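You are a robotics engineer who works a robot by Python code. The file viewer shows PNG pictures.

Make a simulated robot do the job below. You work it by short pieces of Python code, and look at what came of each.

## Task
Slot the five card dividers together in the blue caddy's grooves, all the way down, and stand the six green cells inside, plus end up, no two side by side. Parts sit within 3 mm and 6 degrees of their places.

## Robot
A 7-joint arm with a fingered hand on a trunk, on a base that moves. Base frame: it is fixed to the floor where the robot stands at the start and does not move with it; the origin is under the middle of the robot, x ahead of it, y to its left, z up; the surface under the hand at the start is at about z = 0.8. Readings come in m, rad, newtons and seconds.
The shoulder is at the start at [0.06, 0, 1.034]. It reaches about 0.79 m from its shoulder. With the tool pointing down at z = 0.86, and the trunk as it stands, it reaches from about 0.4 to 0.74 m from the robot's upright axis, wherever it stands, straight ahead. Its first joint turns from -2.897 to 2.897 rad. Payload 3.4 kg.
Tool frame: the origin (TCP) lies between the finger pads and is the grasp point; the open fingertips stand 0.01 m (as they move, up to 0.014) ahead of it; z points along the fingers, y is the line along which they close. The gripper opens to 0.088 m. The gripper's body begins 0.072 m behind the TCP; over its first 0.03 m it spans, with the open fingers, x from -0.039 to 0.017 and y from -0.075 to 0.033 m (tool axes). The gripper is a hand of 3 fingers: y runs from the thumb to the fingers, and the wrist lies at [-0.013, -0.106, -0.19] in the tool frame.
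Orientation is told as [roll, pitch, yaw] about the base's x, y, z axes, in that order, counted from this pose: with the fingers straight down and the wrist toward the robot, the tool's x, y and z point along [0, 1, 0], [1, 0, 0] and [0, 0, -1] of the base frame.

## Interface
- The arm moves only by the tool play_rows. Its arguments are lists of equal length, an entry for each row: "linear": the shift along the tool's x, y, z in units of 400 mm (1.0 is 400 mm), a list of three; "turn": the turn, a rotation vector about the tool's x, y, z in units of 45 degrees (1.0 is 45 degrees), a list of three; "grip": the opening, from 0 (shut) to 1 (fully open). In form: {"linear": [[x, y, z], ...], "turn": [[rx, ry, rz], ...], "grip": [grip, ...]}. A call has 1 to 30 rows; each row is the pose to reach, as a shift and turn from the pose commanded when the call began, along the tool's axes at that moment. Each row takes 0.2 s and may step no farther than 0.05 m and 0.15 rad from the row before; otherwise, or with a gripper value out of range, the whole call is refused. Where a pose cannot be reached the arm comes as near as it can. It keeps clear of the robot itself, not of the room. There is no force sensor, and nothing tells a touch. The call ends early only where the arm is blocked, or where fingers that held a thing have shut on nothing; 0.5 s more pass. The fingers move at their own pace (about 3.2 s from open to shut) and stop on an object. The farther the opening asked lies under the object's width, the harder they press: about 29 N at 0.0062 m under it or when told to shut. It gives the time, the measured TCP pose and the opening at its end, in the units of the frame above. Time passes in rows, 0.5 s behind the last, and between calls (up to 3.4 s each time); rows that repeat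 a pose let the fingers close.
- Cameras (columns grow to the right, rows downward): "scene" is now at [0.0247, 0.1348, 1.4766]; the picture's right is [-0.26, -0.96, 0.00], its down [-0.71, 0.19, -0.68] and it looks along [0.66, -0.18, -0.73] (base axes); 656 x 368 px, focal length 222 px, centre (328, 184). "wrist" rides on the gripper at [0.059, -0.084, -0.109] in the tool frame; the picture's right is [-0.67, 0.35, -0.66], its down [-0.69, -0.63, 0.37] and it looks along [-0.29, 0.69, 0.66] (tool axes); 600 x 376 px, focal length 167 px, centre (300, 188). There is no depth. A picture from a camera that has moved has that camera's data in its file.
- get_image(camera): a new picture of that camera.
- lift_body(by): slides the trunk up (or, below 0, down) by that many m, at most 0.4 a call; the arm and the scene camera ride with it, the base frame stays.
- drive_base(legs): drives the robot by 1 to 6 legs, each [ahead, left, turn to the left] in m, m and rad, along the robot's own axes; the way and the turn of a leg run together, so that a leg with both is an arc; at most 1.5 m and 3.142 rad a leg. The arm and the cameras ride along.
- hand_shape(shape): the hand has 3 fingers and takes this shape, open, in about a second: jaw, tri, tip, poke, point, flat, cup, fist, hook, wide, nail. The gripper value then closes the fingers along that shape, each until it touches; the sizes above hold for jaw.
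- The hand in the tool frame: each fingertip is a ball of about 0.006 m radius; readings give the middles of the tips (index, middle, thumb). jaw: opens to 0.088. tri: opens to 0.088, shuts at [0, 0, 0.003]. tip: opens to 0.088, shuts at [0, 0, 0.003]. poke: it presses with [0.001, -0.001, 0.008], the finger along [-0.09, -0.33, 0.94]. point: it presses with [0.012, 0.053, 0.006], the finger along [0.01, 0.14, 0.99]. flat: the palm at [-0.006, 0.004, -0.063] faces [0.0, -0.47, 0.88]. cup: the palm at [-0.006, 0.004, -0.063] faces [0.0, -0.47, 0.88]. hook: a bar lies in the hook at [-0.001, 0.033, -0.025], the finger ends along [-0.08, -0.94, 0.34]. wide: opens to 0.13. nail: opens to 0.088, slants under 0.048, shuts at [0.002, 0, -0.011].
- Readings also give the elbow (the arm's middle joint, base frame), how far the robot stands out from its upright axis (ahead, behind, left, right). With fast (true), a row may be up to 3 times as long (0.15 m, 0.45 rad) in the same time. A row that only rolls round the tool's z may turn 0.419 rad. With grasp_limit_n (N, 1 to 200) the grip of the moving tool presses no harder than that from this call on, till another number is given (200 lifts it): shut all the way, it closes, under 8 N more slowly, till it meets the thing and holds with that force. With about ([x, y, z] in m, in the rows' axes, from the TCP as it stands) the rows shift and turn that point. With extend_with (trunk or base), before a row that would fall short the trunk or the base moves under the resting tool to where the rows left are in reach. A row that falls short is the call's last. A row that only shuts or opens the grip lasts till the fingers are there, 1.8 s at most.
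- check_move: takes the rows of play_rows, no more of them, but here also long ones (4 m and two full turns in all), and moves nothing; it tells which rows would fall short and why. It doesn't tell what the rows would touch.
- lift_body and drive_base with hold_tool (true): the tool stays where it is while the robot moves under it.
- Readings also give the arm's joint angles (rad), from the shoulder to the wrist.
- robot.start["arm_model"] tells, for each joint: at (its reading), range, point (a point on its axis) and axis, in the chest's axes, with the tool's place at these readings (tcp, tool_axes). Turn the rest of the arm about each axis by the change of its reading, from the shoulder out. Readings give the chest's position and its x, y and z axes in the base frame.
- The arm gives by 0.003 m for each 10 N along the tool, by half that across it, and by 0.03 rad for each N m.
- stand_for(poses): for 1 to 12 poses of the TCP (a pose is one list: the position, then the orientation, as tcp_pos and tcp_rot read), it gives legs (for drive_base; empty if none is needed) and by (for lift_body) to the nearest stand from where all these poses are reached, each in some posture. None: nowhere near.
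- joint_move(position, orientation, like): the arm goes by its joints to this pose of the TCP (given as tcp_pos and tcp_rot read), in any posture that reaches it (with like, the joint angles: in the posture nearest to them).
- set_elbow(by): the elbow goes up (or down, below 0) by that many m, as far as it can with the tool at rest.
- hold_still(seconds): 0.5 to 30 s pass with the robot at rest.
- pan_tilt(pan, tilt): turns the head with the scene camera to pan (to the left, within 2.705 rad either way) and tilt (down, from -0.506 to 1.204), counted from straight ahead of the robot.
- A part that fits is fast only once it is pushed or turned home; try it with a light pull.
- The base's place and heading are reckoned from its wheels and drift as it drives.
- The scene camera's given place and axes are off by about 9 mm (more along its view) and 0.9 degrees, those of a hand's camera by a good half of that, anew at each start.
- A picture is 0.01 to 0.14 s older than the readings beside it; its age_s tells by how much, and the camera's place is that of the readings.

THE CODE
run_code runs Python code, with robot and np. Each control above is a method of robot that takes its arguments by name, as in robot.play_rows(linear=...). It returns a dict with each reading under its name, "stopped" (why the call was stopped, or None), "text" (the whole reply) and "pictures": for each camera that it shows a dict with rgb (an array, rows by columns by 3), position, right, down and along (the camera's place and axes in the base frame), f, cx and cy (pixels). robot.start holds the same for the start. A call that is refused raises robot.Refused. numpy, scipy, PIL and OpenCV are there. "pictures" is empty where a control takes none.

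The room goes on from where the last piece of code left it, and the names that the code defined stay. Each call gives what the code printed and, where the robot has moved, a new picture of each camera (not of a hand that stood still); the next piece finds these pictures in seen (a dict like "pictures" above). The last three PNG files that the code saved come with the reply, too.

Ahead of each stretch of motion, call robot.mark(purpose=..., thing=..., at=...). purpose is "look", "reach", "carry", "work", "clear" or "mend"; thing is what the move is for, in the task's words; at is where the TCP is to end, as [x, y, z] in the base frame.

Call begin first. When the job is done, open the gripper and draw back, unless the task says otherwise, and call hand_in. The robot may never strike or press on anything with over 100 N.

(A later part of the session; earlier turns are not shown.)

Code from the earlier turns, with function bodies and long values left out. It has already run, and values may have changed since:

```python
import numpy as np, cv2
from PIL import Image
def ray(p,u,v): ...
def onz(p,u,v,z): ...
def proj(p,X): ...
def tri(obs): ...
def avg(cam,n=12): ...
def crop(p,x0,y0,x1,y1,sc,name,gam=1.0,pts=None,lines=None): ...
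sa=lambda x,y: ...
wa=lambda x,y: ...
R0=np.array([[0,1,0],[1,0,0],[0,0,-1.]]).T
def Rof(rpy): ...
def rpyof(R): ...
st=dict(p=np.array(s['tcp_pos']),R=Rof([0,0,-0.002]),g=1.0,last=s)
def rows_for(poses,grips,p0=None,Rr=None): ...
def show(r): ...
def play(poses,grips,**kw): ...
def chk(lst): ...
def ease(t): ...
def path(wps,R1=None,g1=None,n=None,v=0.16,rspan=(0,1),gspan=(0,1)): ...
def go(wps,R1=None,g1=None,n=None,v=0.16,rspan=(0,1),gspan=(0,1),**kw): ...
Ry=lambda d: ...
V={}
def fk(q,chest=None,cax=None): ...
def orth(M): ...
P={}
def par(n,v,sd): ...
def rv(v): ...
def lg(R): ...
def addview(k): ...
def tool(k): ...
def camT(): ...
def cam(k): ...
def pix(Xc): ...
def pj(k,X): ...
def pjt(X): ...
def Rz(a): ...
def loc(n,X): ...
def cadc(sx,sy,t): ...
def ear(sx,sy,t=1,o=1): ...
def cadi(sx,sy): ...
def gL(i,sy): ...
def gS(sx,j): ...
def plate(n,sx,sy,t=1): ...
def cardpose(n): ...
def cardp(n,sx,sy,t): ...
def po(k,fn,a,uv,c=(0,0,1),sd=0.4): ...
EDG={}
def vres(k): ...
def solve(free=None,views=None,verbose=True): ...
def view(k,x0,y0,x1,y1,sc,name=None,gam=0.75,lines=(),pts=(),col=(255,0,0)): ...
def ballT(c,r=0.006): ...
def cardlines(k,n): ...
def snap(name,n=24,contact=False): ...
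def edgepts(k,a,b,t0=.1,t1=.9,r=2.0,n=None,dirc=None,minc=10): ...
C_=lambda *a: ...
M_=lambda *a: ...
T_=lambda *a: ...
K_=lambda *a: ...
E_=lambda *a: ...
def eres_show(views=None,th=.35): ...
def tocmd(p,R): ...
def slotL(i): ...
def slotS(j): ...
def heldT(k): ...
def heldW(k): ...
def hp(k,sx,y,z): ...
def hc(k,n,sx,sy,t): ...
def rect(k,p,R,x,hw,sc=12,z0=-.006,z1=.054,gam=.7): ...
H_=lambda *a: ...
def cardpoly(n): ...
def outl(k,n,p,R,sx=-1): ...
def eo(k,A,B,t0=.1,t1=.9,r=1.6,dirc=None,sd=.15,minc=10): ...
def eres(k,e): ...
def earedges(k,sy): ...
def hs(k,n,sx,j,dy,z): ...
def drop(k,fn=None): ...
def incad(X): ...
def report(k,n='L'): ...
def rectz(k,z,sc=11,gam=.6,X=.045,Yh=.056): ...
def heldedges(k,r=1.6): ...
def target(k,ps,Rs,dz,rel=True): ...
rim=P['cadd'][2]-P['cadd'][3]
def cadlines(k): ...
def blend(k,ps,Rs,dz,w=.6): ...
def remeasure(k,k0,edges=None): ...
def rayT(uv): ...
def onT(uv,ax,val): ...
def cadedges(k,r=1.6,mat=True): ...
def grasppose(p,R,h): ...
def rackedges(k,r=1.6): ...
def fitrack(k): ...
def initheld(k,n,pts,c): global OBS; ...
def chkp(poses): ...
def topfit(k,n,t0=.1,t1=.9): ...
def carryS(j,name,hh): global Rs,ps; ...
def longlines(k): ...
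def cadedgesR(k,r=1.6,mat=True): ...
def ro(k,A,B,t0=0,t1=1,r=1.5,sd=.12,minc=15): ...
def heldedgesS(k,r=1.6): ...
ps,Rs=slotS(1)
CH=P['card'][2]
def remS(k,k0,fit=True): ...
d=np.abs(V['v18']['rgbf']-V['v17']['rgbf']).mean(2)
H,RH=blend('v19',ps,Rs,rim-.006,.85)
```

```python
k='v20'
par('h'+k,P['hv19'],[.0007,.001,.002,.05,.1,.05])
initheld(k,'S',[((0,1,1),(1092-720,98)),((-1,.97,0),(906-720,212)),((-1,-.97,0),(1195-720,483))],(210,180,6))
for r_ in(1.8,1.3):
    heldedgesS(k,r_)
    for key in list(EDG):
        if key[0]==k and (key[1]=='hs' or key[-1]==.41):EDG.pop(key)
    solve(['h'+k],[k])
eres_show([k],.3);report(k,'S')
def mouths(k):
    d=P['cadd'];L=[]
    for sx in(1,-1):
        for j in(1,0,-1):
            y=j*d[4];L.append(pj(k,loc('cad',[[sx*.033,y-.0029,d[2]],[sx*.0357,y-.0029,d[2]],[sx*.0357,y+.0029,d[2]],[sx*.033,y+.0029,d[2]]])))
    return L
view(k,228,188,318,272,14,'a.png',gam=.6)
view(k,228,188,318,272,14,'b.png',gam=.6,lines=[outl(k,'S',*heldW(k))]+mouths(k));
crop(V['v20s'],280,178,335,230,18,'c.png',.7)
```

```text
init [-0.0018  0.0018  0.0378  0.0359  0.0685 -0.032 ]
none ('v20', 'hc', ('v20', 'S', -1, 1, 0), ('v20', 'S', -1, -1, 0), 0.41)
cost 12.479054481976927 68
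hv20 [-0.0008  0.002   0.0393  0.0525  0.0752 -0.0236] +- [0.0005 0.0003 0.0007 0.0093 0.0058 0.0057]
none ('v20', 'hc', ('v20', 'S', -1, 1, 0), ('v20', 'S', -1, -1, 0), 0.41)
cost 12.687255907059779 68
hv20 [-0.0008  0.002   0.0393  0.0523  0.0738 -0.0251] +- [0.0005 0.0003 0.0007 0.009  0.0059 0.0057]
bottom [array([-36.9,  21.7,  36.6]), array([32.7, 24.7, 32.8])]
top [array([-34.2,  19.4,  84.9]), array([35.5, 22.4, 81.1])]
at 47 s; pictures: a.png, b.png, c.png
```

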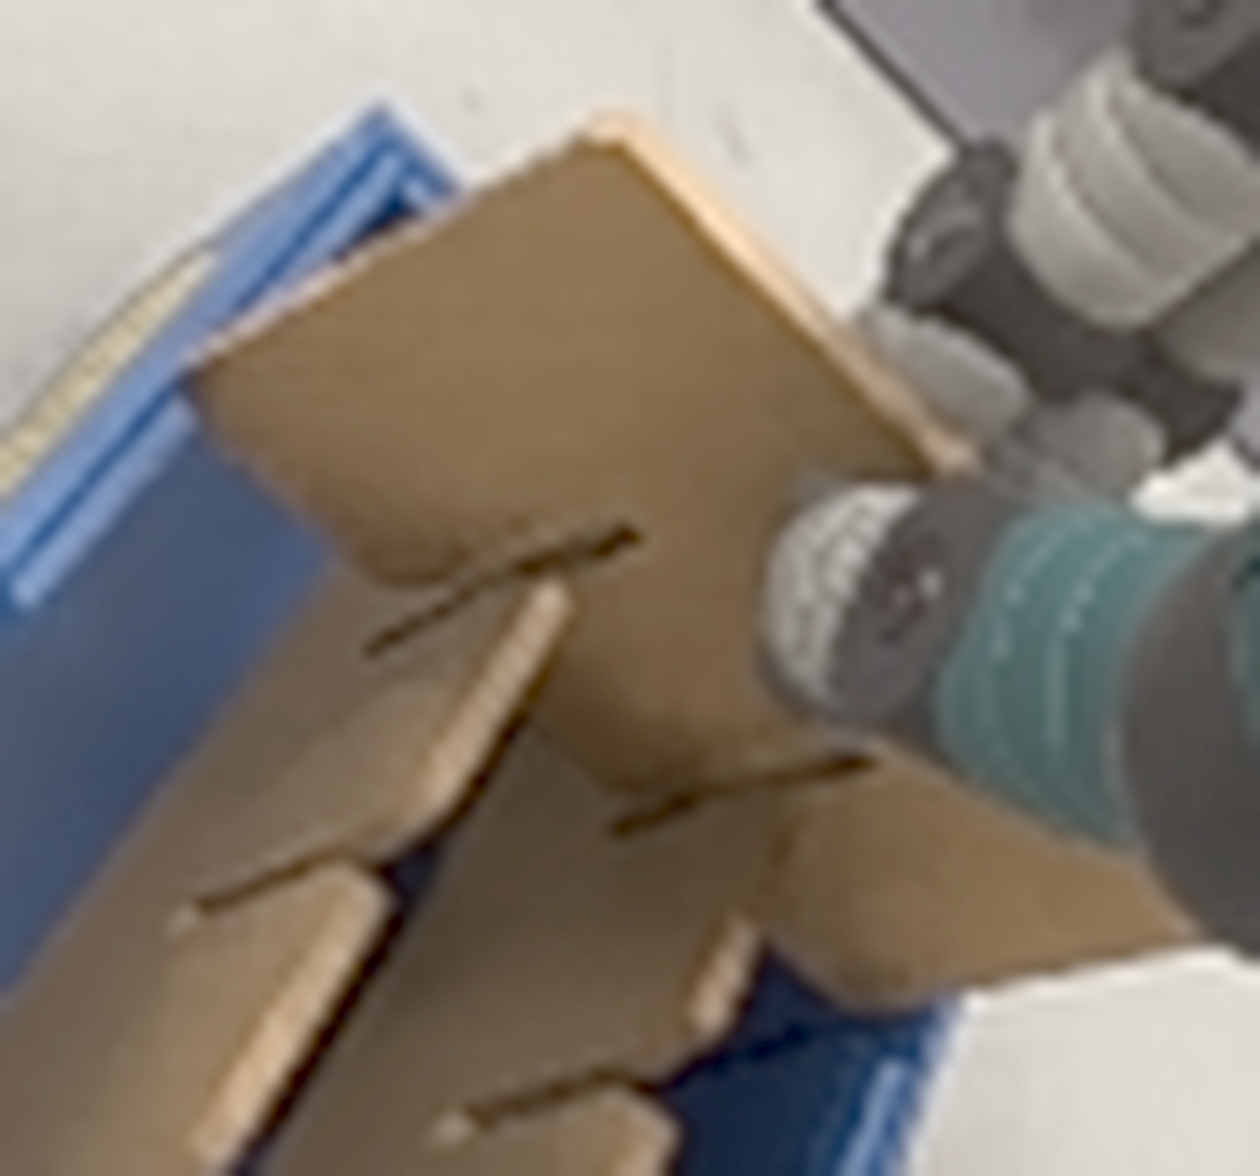

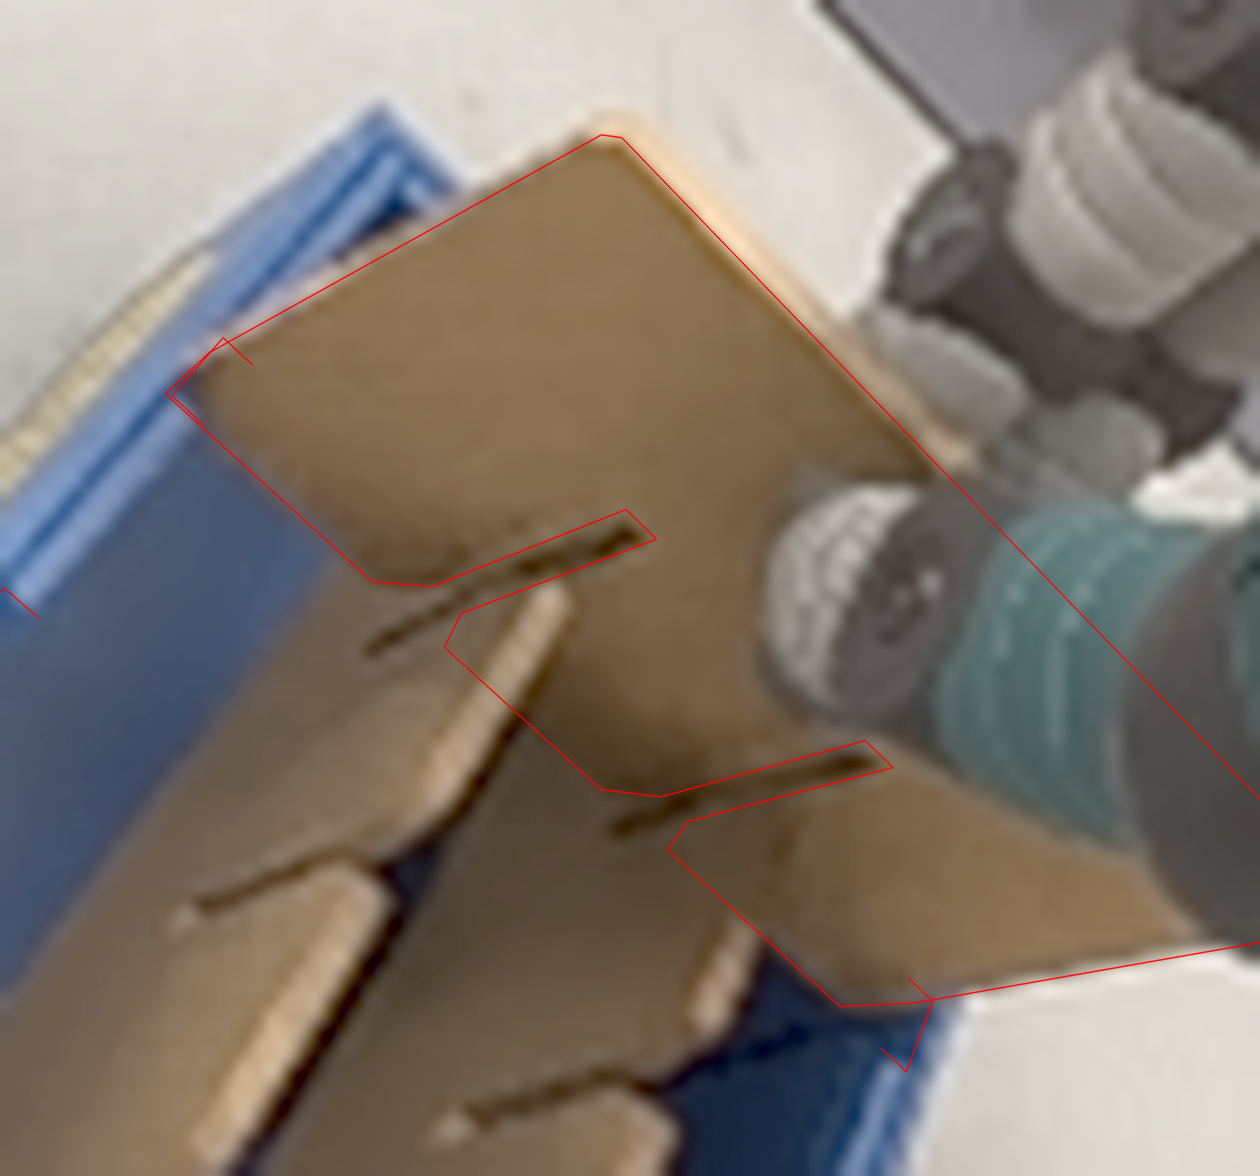

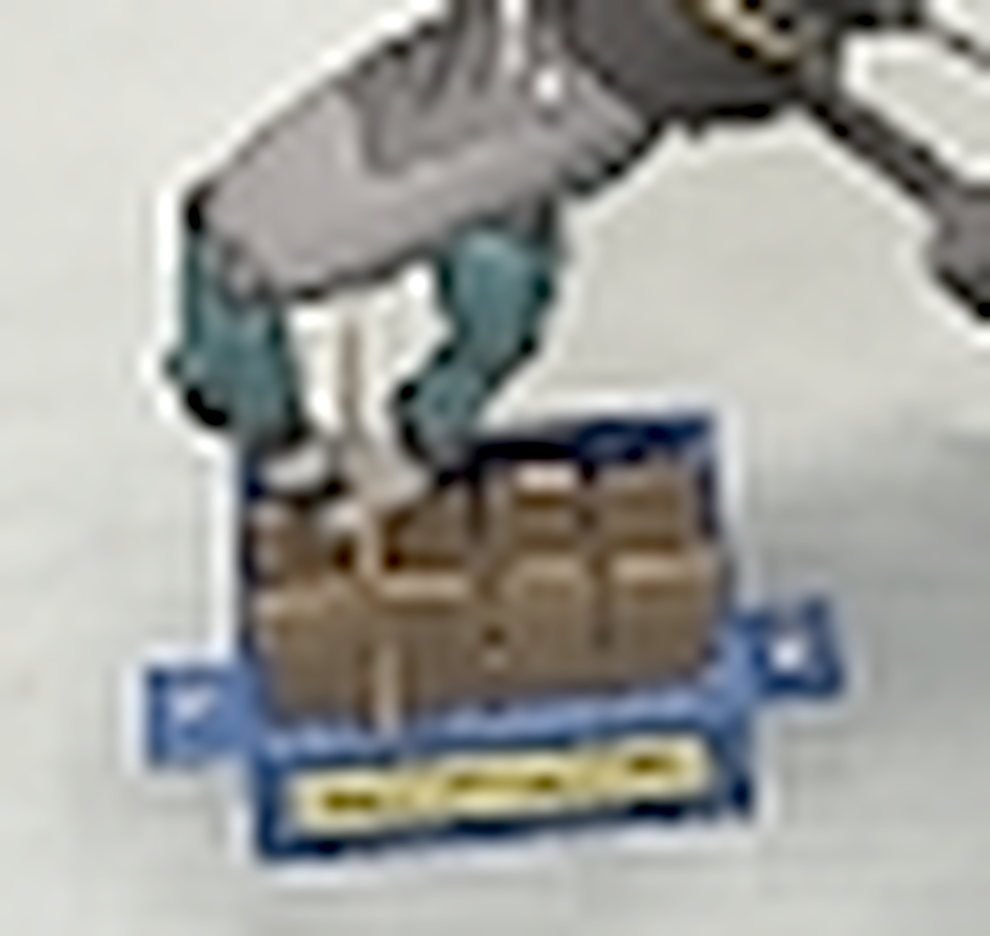

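```python
hcur=P['hv20'].copy();hprev=P['hv19'].copy()
P['hv19']=np.array([-.0008,.0022,.0391,.04,.10,-.04])
H,RH=blend('v19',ps,Rs,rim+.0015,.9);print(H,rpyof(RH))
robot.mark(purpose='mend',thing='near short card divider',at=H.tolist())
r=go([H],RH,n=4,rspan=(.3,1))
def remS(k,k0,deep=False):
    w=snap(k,contact=True);par('h'+k,P['h'+k0],[.0004,.0006,.0006,.03,.04,.04])
    for r_ in(2.5,1.8,1.3):
        cadedgesR(k,r_);heldedgesS(k,min(r_,2.2))
        if deep:
            for key in list(EDG):
                if key[0]==k and (key[1]=='hs' or key[-1]==.41):EDG.pop(key)
        solve(['V'+k,'h'+k],[k],False)
    print(P['V'+k],P['h'+k],tool(k)[0]-V[k]['cp']);eres_show([k],.4);report(k,'S')
    a=view(k,225,185,320,280,7,gam=.6,lines=mouths(k)+[outl(k,'S',*heldW(k))]);b=view(k,225,185,320,280,7,gam=.6)
    Image.fromarray(np.hstack([a,b])).save('a.png')
remS('v21','v19',True)
```

```text
[0.5029 0.1045 0.8836] [-0.0406 -0.0997  1.4748]
stopped None t 48.0 pos [0.5017, 0.1043, 0.8818] rot [-0.037, -0.102, 1.477] w 0.0
  cmd [0.5029 0.1045 0.8836] [-0.0406 -0.0997  1.4748] err mm [-1.2 -0.2 -1.8] q [0.958, 1.354, 1.475, 1.662, -0.759, 0.956, -1.033]
  tips [[0.0042, 0.003, 0.0039], [-0.0057, 0.0031, 0.002], [0.0008, -0.0059, 0.0018]] chest [-0.0, -0.0001, 1.0353] base [-0.0037, -0.005, -0.002]
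cam in tool [ 0.0582 -0.085  -0.1108] [-0.6696  0.3475 -0.6565] [-0.2867  0.6945  0.6599]
none ('v21', 'hc', ('v21', 'S', -1, 1, 0), ('v21', 'S', -1, -1, 0), 0.41)
none ('v21', 'hc', ('v21', 'S', -1, 1, 0), ('v21', 'S', -1, -1, 0), 0.41)
none ('v21', 'hc', ('v21', 'S', -1, 1, 0), ('v21', 'S', -1, -1, 0), 0.41)
[ 0.0004  0.0006 -0.     -0.0002 -0.0005  0.0007] [-0.0019  0.0022  0.0394  0.0151  0.0734 -0.0673] [-0.0008  0.0004 -0.0018]
bottom [array([-35.7,  23.6,  37.3]), array([34.1, 21.7, 38.5])]
top [array([-36.6,  22.2,  85.7]), array([33.2, 20.2, 87. ])]
at 48 s; pictures: scene, wrist, a.png
```

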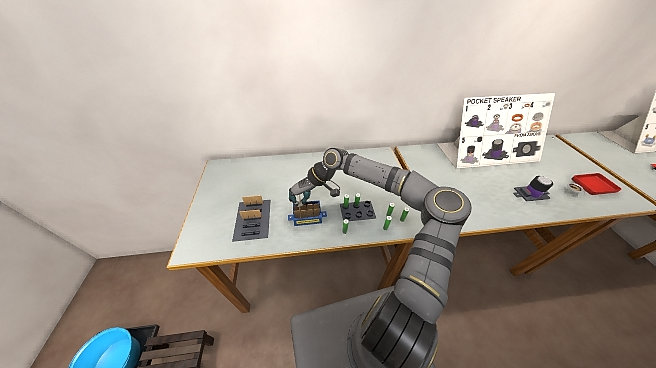

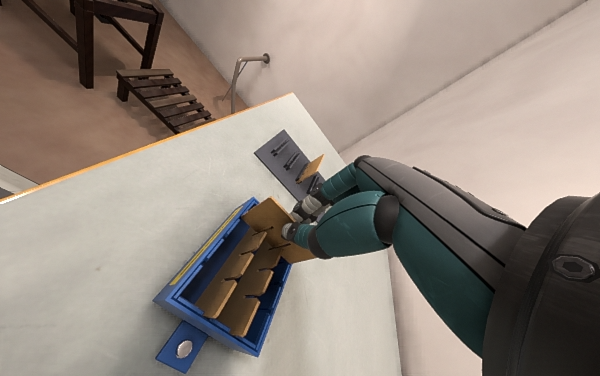

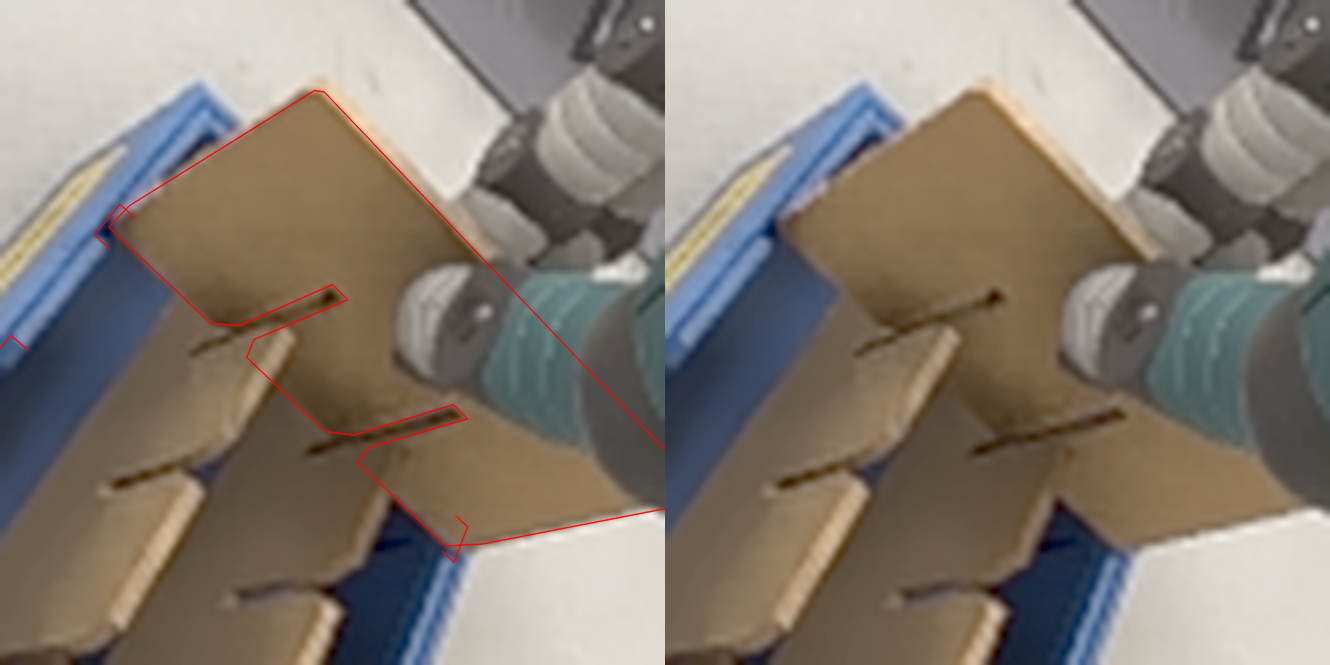

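```python
def tgt(h,ps,Rs,dz,e,k):
    h=np.array(h);B=R0@rv(h[3:]);a=np.array([0,h[0],0.003])-B@[0,h[1],h[2]];Rt=Rs@B.T
    return ps+[0,0,dz]-Rt@a-np.array(e),V[k]['cR']@tool(k)[1].T@Rt
h=P['hv21'].copy();h[3]=.022;h[4]=.085;h[5]=-.055;h[0]=-.0016
H,RH=tgt(h,ps,Rs,rim-.008,[.0003,.0001,-.001],'v21');print(H,rpyof(RH))
robot.mark(purpose='carry',thing='near short card divider',at=(H-[0,0,.011]).tolist())
r=go([H],RH,n=4)
remS('v22','v21',True)
```

```text
[0.5035 0.1054 0.8748] [-0.0274 -0.0821  1.4887]
stopped None t 49.4 pos [0.5036, 0.105, 0.8784] rot [-0.032, -0.085, 1.49] w 0.0
  cmd [0.5035 0.1054 0.8748] [-0.0274 -0.0821  1.4887] err mm [ 0.1 -0.4  3.6] q [0.932, 1.354, 1.461, 1.637, -0.761, 0.97, -1.042]
  tips [[0.0044, 0.005, 0.0029], [-0.0101, 0.0043, 0.003], [0.0, -0.0036, 0.002]] chest [-0.0003, -0.0002, 1.0354] base [-0.0036, -0.005, -0.002]
cam in tool [ 0.0588 -0.0843 -0.1086] [-0.6708  0.3473 -0.6551] [-0.2875  0.6927  0.6615]
none ('v22', 'hc', ('v22', 'S', -1, 1, 0), ('v22', 'S', -1, -1, 0), 0.41)
none ('v22', 'hc', ('v22', 'S', -1, 1, 0), ('v22', 'S', -1, -1, 0), 0.41)
none ('v22', 'hc', ('v22', 'S', -1, 1, 0), ('v22', 'S', -1, -1, 0), 0.41)
none ('v22', 'hc', ('v22', 'S', -1, 1, 1), ('v22', 'S', -1, -1, 1), 0.04)
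[ 0.0005  0.0007 -0.0012  0.0012 -0.0004 -0.0006] [-0.0018  0.0027  0.0392  0.0513  0.0612 -0.0737] [0.0006 0.0003 0.0024]
('v22', 'hc', ('v22', 'S', -1, -1, 0), ('v22', 'S', -1, -1, 1), 0.2) [ 0.41 -0.37]
bottom [array([-35. ,  24.3,  34.4]), array([34.8, 22.9, 32.7])]
top [array([-33.9,  23. ,  82.8]), array([35.9, 21.7, 81.2])]
at 49 s; pictures: scene, wrist, a.png
```

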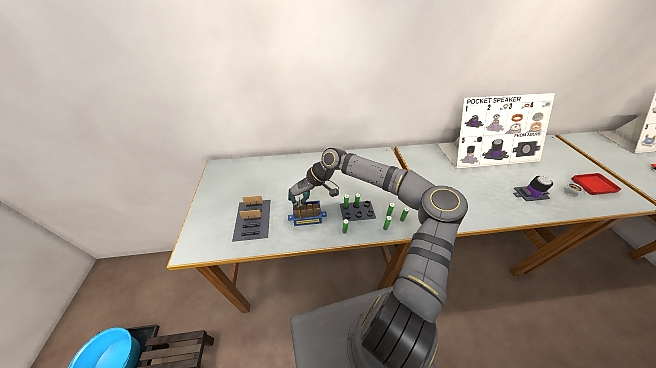

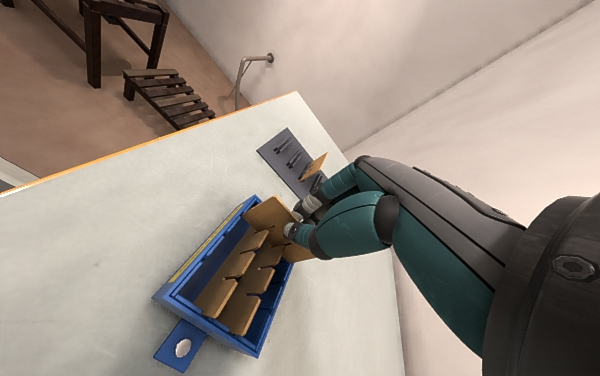

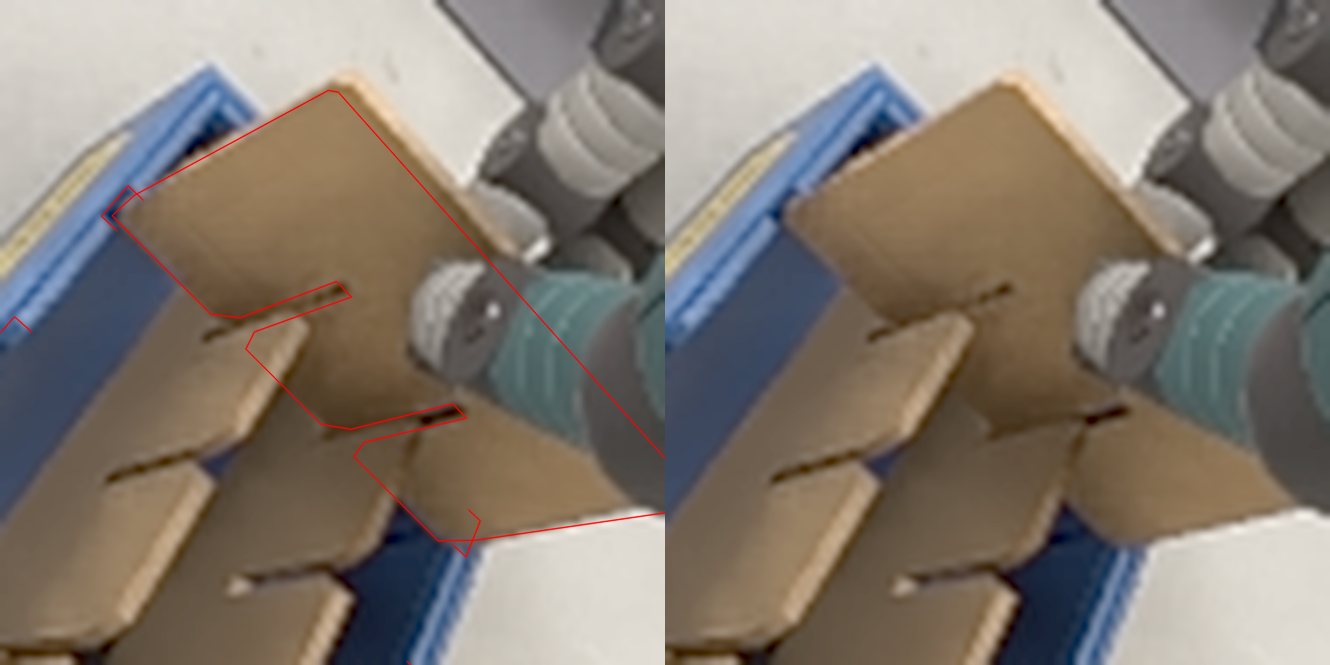

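```python
k='v22'
par('h'+k,P['hv21'],[.001,.001,.001,.05,.1,.05])
initheld(k,'S',[((0,1,1),(1012-665,72)),((-1,.97,0),(783-665,212)),((-1,-.97,0),(1118-665,545))],(225,185,7))
for r_ in(1.8,1.3):
    heldedgesS(k,r_)
    for key in list(EDG):
        if key[0]==k and (key[1]=='hs' or key[-1]==.41):EDG.pop(key)
    solve(['h'+k],[k])
eres_show([k],.3);report(k,'S')
view(k,228,188,318,272,13,'a.png',gam=.6,lines=[outl(k,'S',*heldW(k))])
def wall(k,sx,x=.033): return rect(k,loc('cad',[0,0,0]),Rz(P['cad'][2]),sx*x,.05,12,.018,.042,.45)
def wallL(k,sy): return rect(k,loc('cad',[0,0,0]),Rz(P['cad'][2]+sy*np.pi/2),.0444,.05,12,.018,.042,.45)
Image.fromarray(np.vstack([wall('v1',1),wallL('v1',1),wall('v16',1),wall('v2',1),wall('v8',1)])).save('b.png')
view('v1',60,105,170,165,12,'c.png',gam=.5);
```

```text
init [-0.0014  0.0028  0.0382  0.0541  0.0871 -0.0723]
none ('v22', 'hc', ('v22', 'S', -1, 1, 0), ('v22', 'S', -1, -1, 0), 0.41)
cost 17.056308693279448 68
hv22 [-0.0014  0.0027  0.0376  0.0595  0.0957 -0.0666] +- [0.0005 0.0002 0.0006 0.0074 0.0059 0.0054]
none ('v22', 'hc', ('v22', 'S', -1, 1, 0), ('v22', 'S', -1, -1, 0), 0.41)
cost 17.151891607642163 68
hv22 [-0.0014  0.0028  0.0376  0.06    0.0957 -0.0663] +- [0.0005 0.0002 0.0006 0.0073 0.0059 0.0054]
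('v22', 'hc', ('v22', 'S', -1, -1, 0), ('v22', 'S', -1, -1, 1), 0.2) [ 0.31 -0.16]
bottom [array([-35.2,  23.1,  36.2]), array([34.6, 22.2, 34.1])]
top [array([-33.7,  23.6,  84.7]), array([36.1, 22.7, 82.5])]
at 49 s; pictures: a.png, b.png, c.png
```

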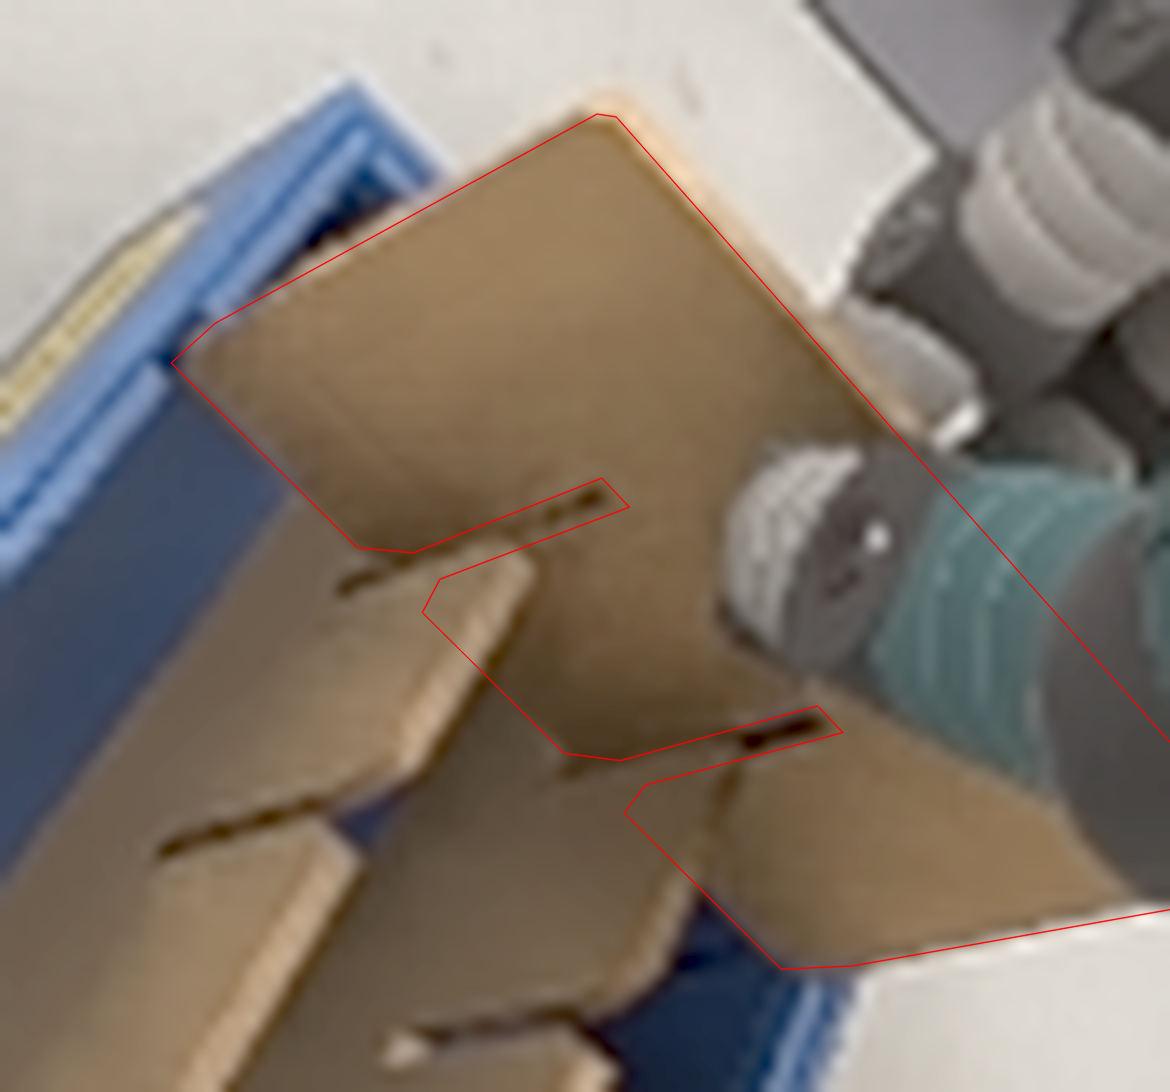

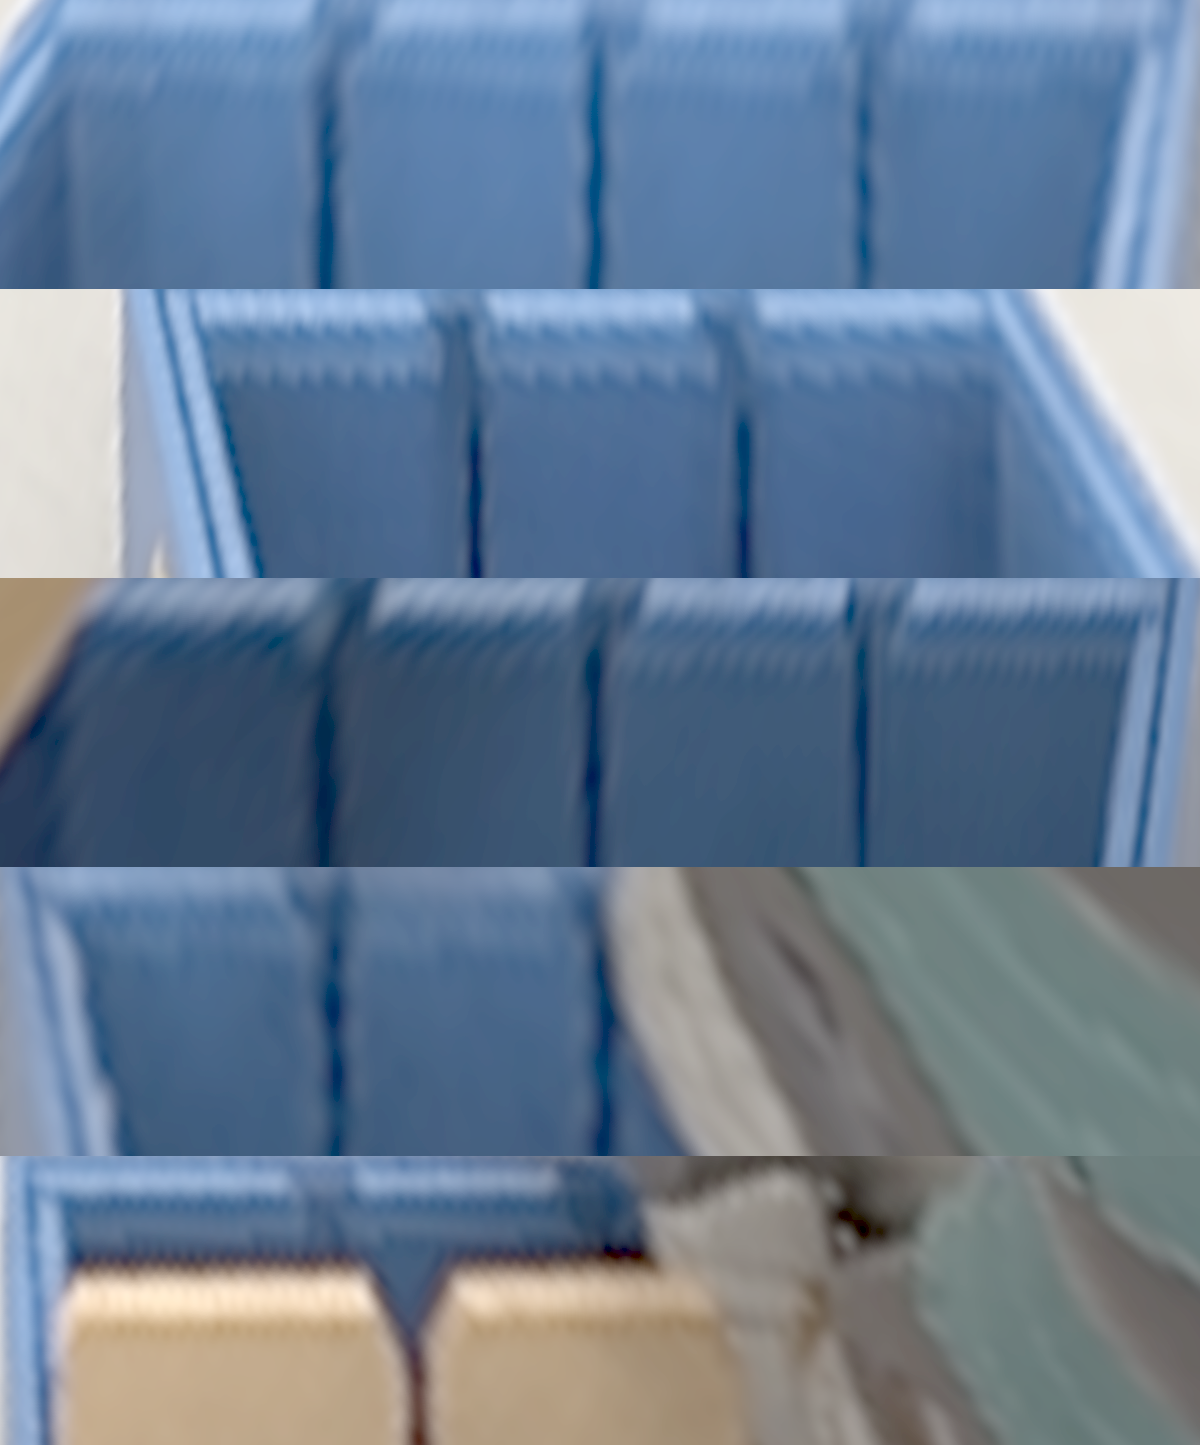

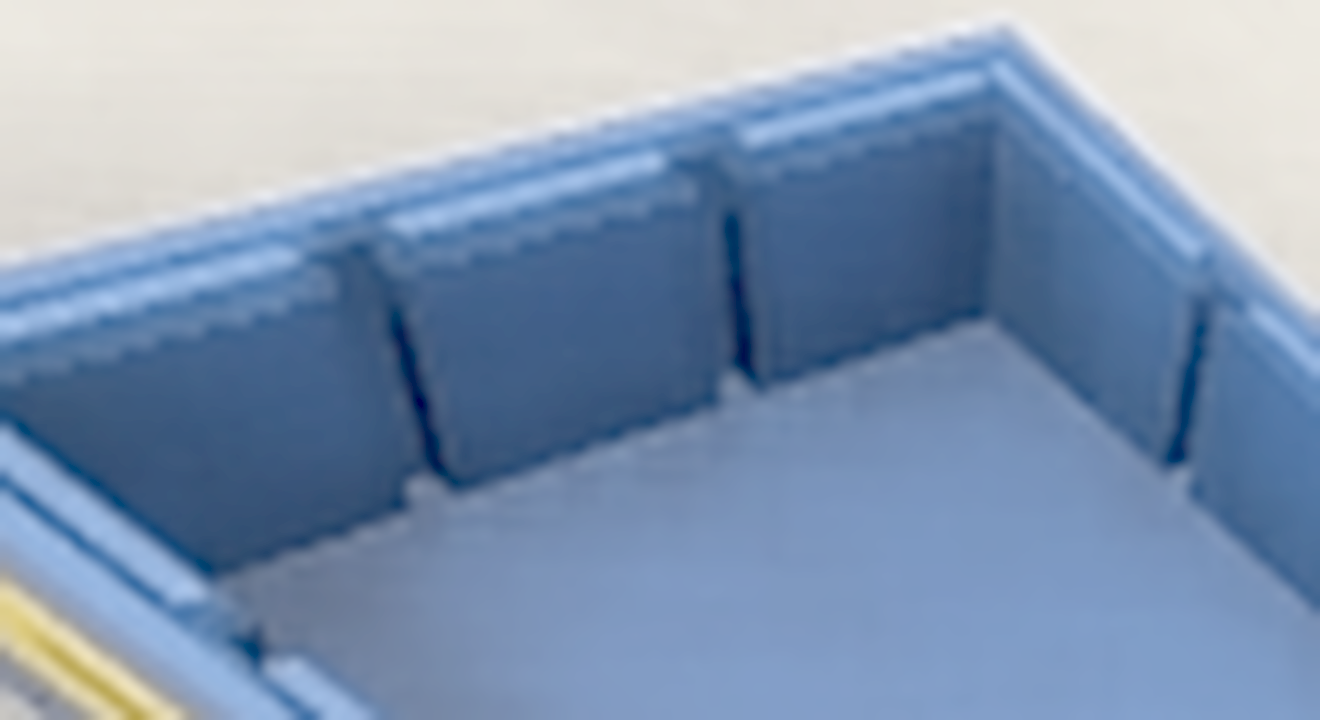

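```python
rows=[]
for k in('v16','v19','v20','v21','v22'):
    row=[]
    for i in(-1,1):
        im=rect(k,*slotL(i),-.0011,.05,8,.028,.056,.6)
        for y in(-.0463,-.02265,0,.02265):
            x=int(round((.05-y)*8000));im[::6,x]=(255,0,0)
        im[int((.056-.0485)*8000),::6]=(255,0,0)
        row.append(im[:,160:])
    rows.append(np.hstack(row))
Image.fromarray(np.vstack(rows)).save('a.png')
```

```text
at 49 s; pictures: a.png
```

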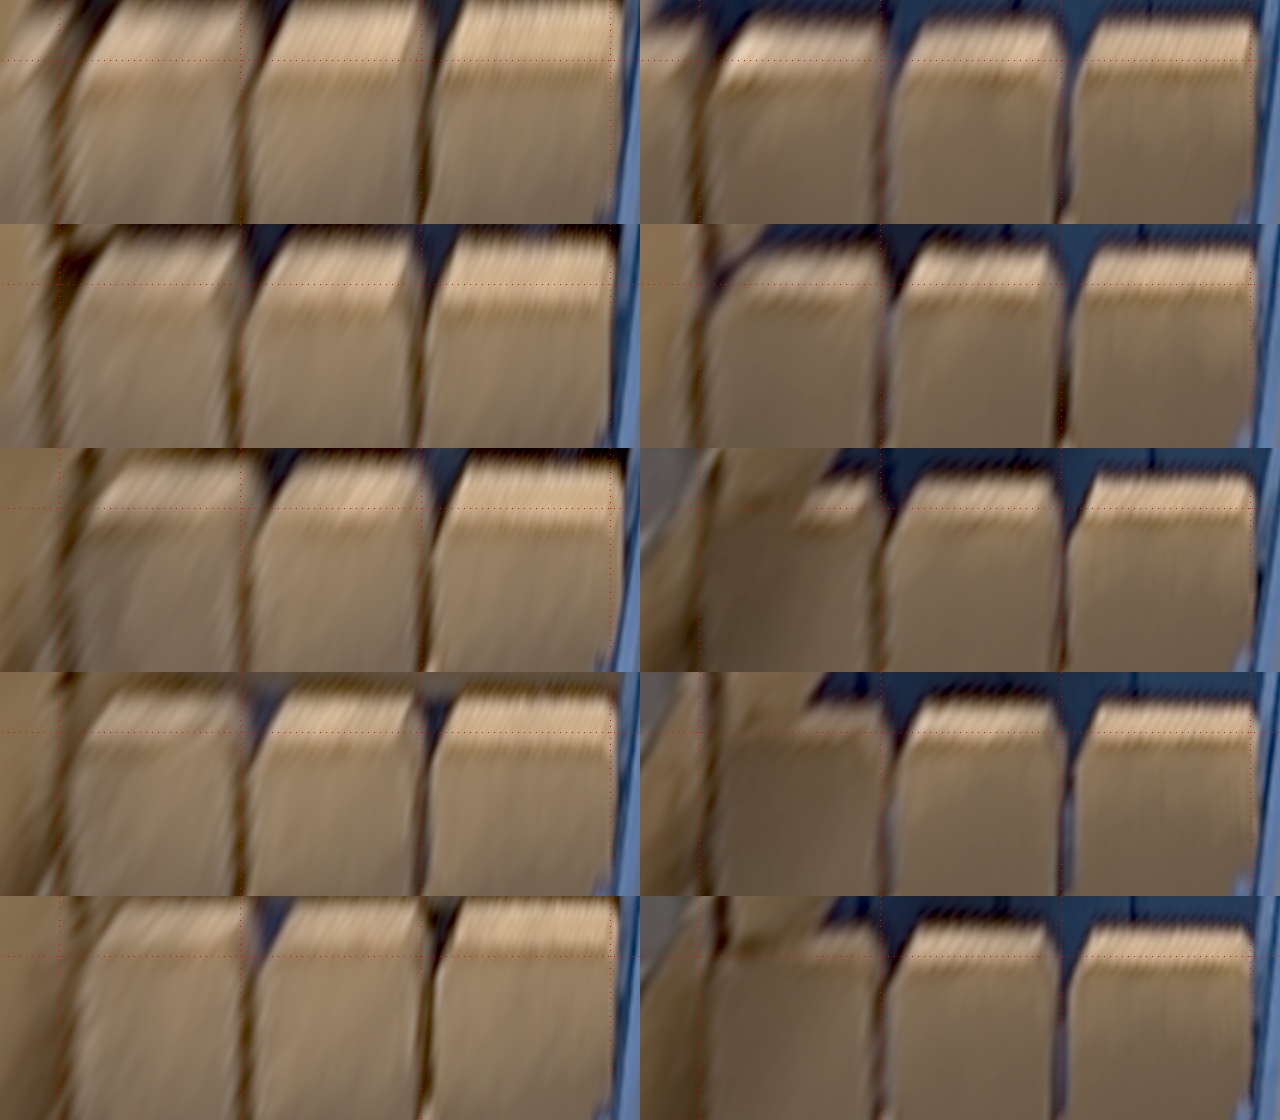

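```python
Rc=Rz(P['cad'][2])
H=st['p']+Rc@[-.0007,-.0008,.0005];RH=Rz(.035)@st['R']
robot.mark(purpose='work',thing='near short card divider',at=(H-[0,0,.011]).tolist())
r=go([H],RH,n=4)
remS('v23','v22',True)
```

```text
stopped None t 50.8 pos [0.5046, 0.1046, 0.8773] rot [-0.032, -0.083, 1.522] w 0.0
  cmd [0.5027 0.1047 0.8753] [-0.0274 -0.0821  1.5237] err mm [ 1.9 -0.1  2. ] q [0.922, 1.363, 1.466, 1.616, -0.754, 1.002, -1.077]
  tips [[0.0048, 0.0054, 0.0032], [-0.0104, 0.0043, 0.003], [0.0, -0.0036, 0.002]] chest [-0.0001, -0.0002, 1.0353] base [-0.0036, -0.005, -0.002]
cam in tool [ 0.0584 -0.0854 -0.1091] [-0.6707  0.3464 -0.6558] [-0.2861  0.6948  0.6598]
none ('v23', 'hc', ('v23', 'S', -1, 1, 0), ('v23', 'S', -1, -1, 0), 0.41)
none ('v23', 'hc', ('v23', 'S', -1, 1, 0), ('v23', 'S', -1, -1, 0), 0.41)
none ('v23', 'hc', ('v23', 'S', -1, 1, 0), ('v23', 'S', -1, -1, 0), 0.41)
[-0.0003  0.0006 -0.0001  0.0008  0.0006  0.0005] [-0.0014  0.0025  0.0376  0.064   0.084  -0.097 ] [0.0016 0.0005 0.0019]
('v23', 'hc', ('v23', 'S', -1, 1, 0), ('v23', 'S', -1, -1, 0), 0.76) [ 0.45 -0.36]
bottom [array([-35.3,  22.9,  36.5]), array([34.5, 22.2, 33.9])]
top [array([-33.5,  22.9,  84.9]), array([36.3, 22.2, 82.4])]
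at 51 s; pictures: scene, wrist, a.png
```

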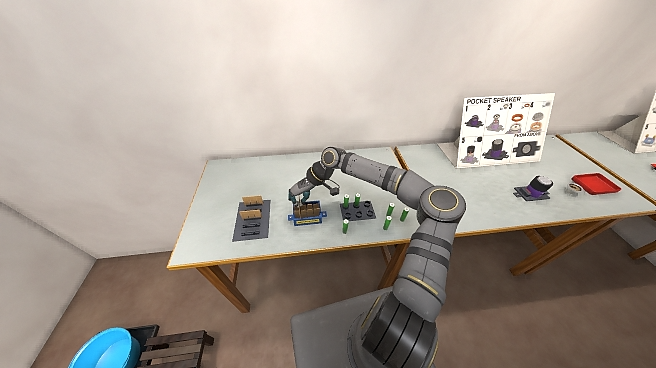

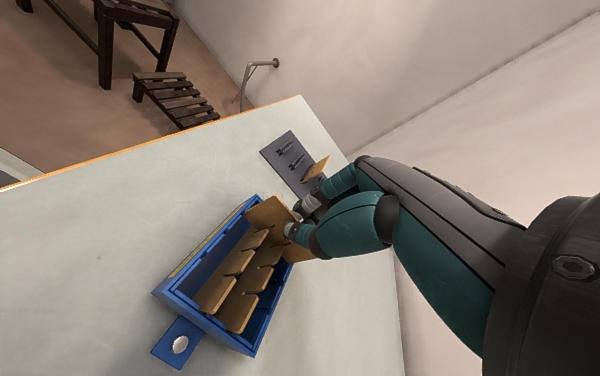

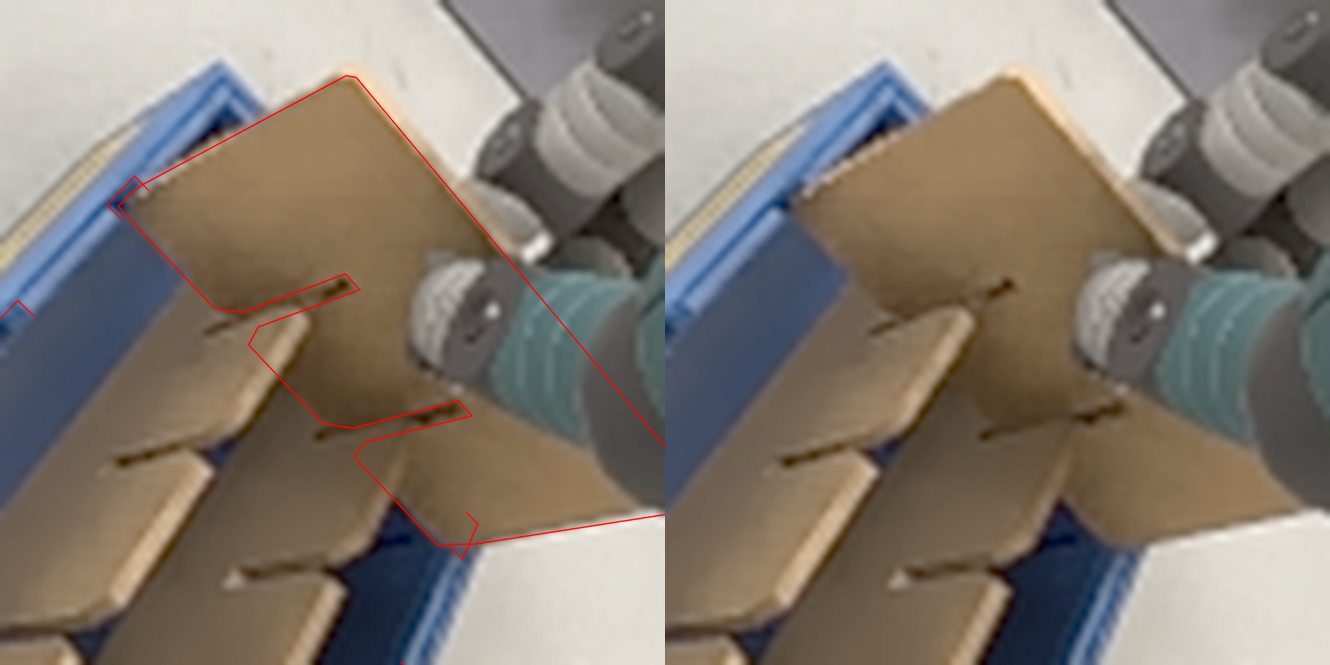

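```python
H=st['p']+Rc@[.0012,.0002,.0035];RH=rv(Rc@[0,-.015,0])@Rz(-.015)@st['R']
robot.mark(purpose='mend',thing='near short card divider',at=H.tolist())
r=go([H],RH,n=3)
remS('v24','v23',True)
Image.fromarray(np.vstack([np.hstack([view(k,228,200,258,230,15,gam=.55) for k in('v21','v23','v24')]),np.hstack([view(k,274,247,304,277,15,gam=.55) for k in('v21','v23','v24')])])).save('b.png')
```

```text
stopped None t 52.1 pos [0.5035, 0.1041, 0.8773] rot [-0.041, -0.081, 1.514] w 0.0
  cmd [0.5039 0.1048 0.8788] [-0.0424 -0.081   1.5099] err mm [-0.4 -0.7 -1.5] q [0.929, 1.354, 1.466, 1.63, -0.759, 0.984, -1.066]
  tips [[0.0056, 0.0053, 0.0038], [-0.0094, 0.0038, 0.0033], [0.0, -0.0036, 0.002]] chest [-0.0, -0.0001, 1.0353] base [-0.0036, -0.005, -0.002]
cam in tool [ 0.0573 -0.0832 -0.1105] [-0.6698  0.3469 -0.6565] [-0.2858  0.6956  0.6593]
none ('v24', 'hc', ('v24', 'S', -1, 1, 0), ('v24', 'S', -1, -1, 0), 0.41)
none ('v24', 'hc', ('v24', 'S', -1, 1, 0), ('v24', 'S', -1, -1, 0), 0.41)
none ('v24', 'hc', ('v24', 'S', -1, 1, 0), ('v24', 'S', -1, -1, 0), 0.41)
[ 0.0009  0.0013  0.0009  0.001  -0.0001 -0.0006] [-0.0014  0.0018  0.0378  0.0546  0.0921 -0.0817] [ 0.0005  0.0006 -0.0006]
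bottom [array([-35.3,  22.6,  36.6]), array([34.6, 22.3, 35.4])]
top [array([-34.4,  23.1,  85. ]), array([35.4, 22.7, 83.9])]
at 52 s; pictures: scene, wrist, a.png, b.png
```

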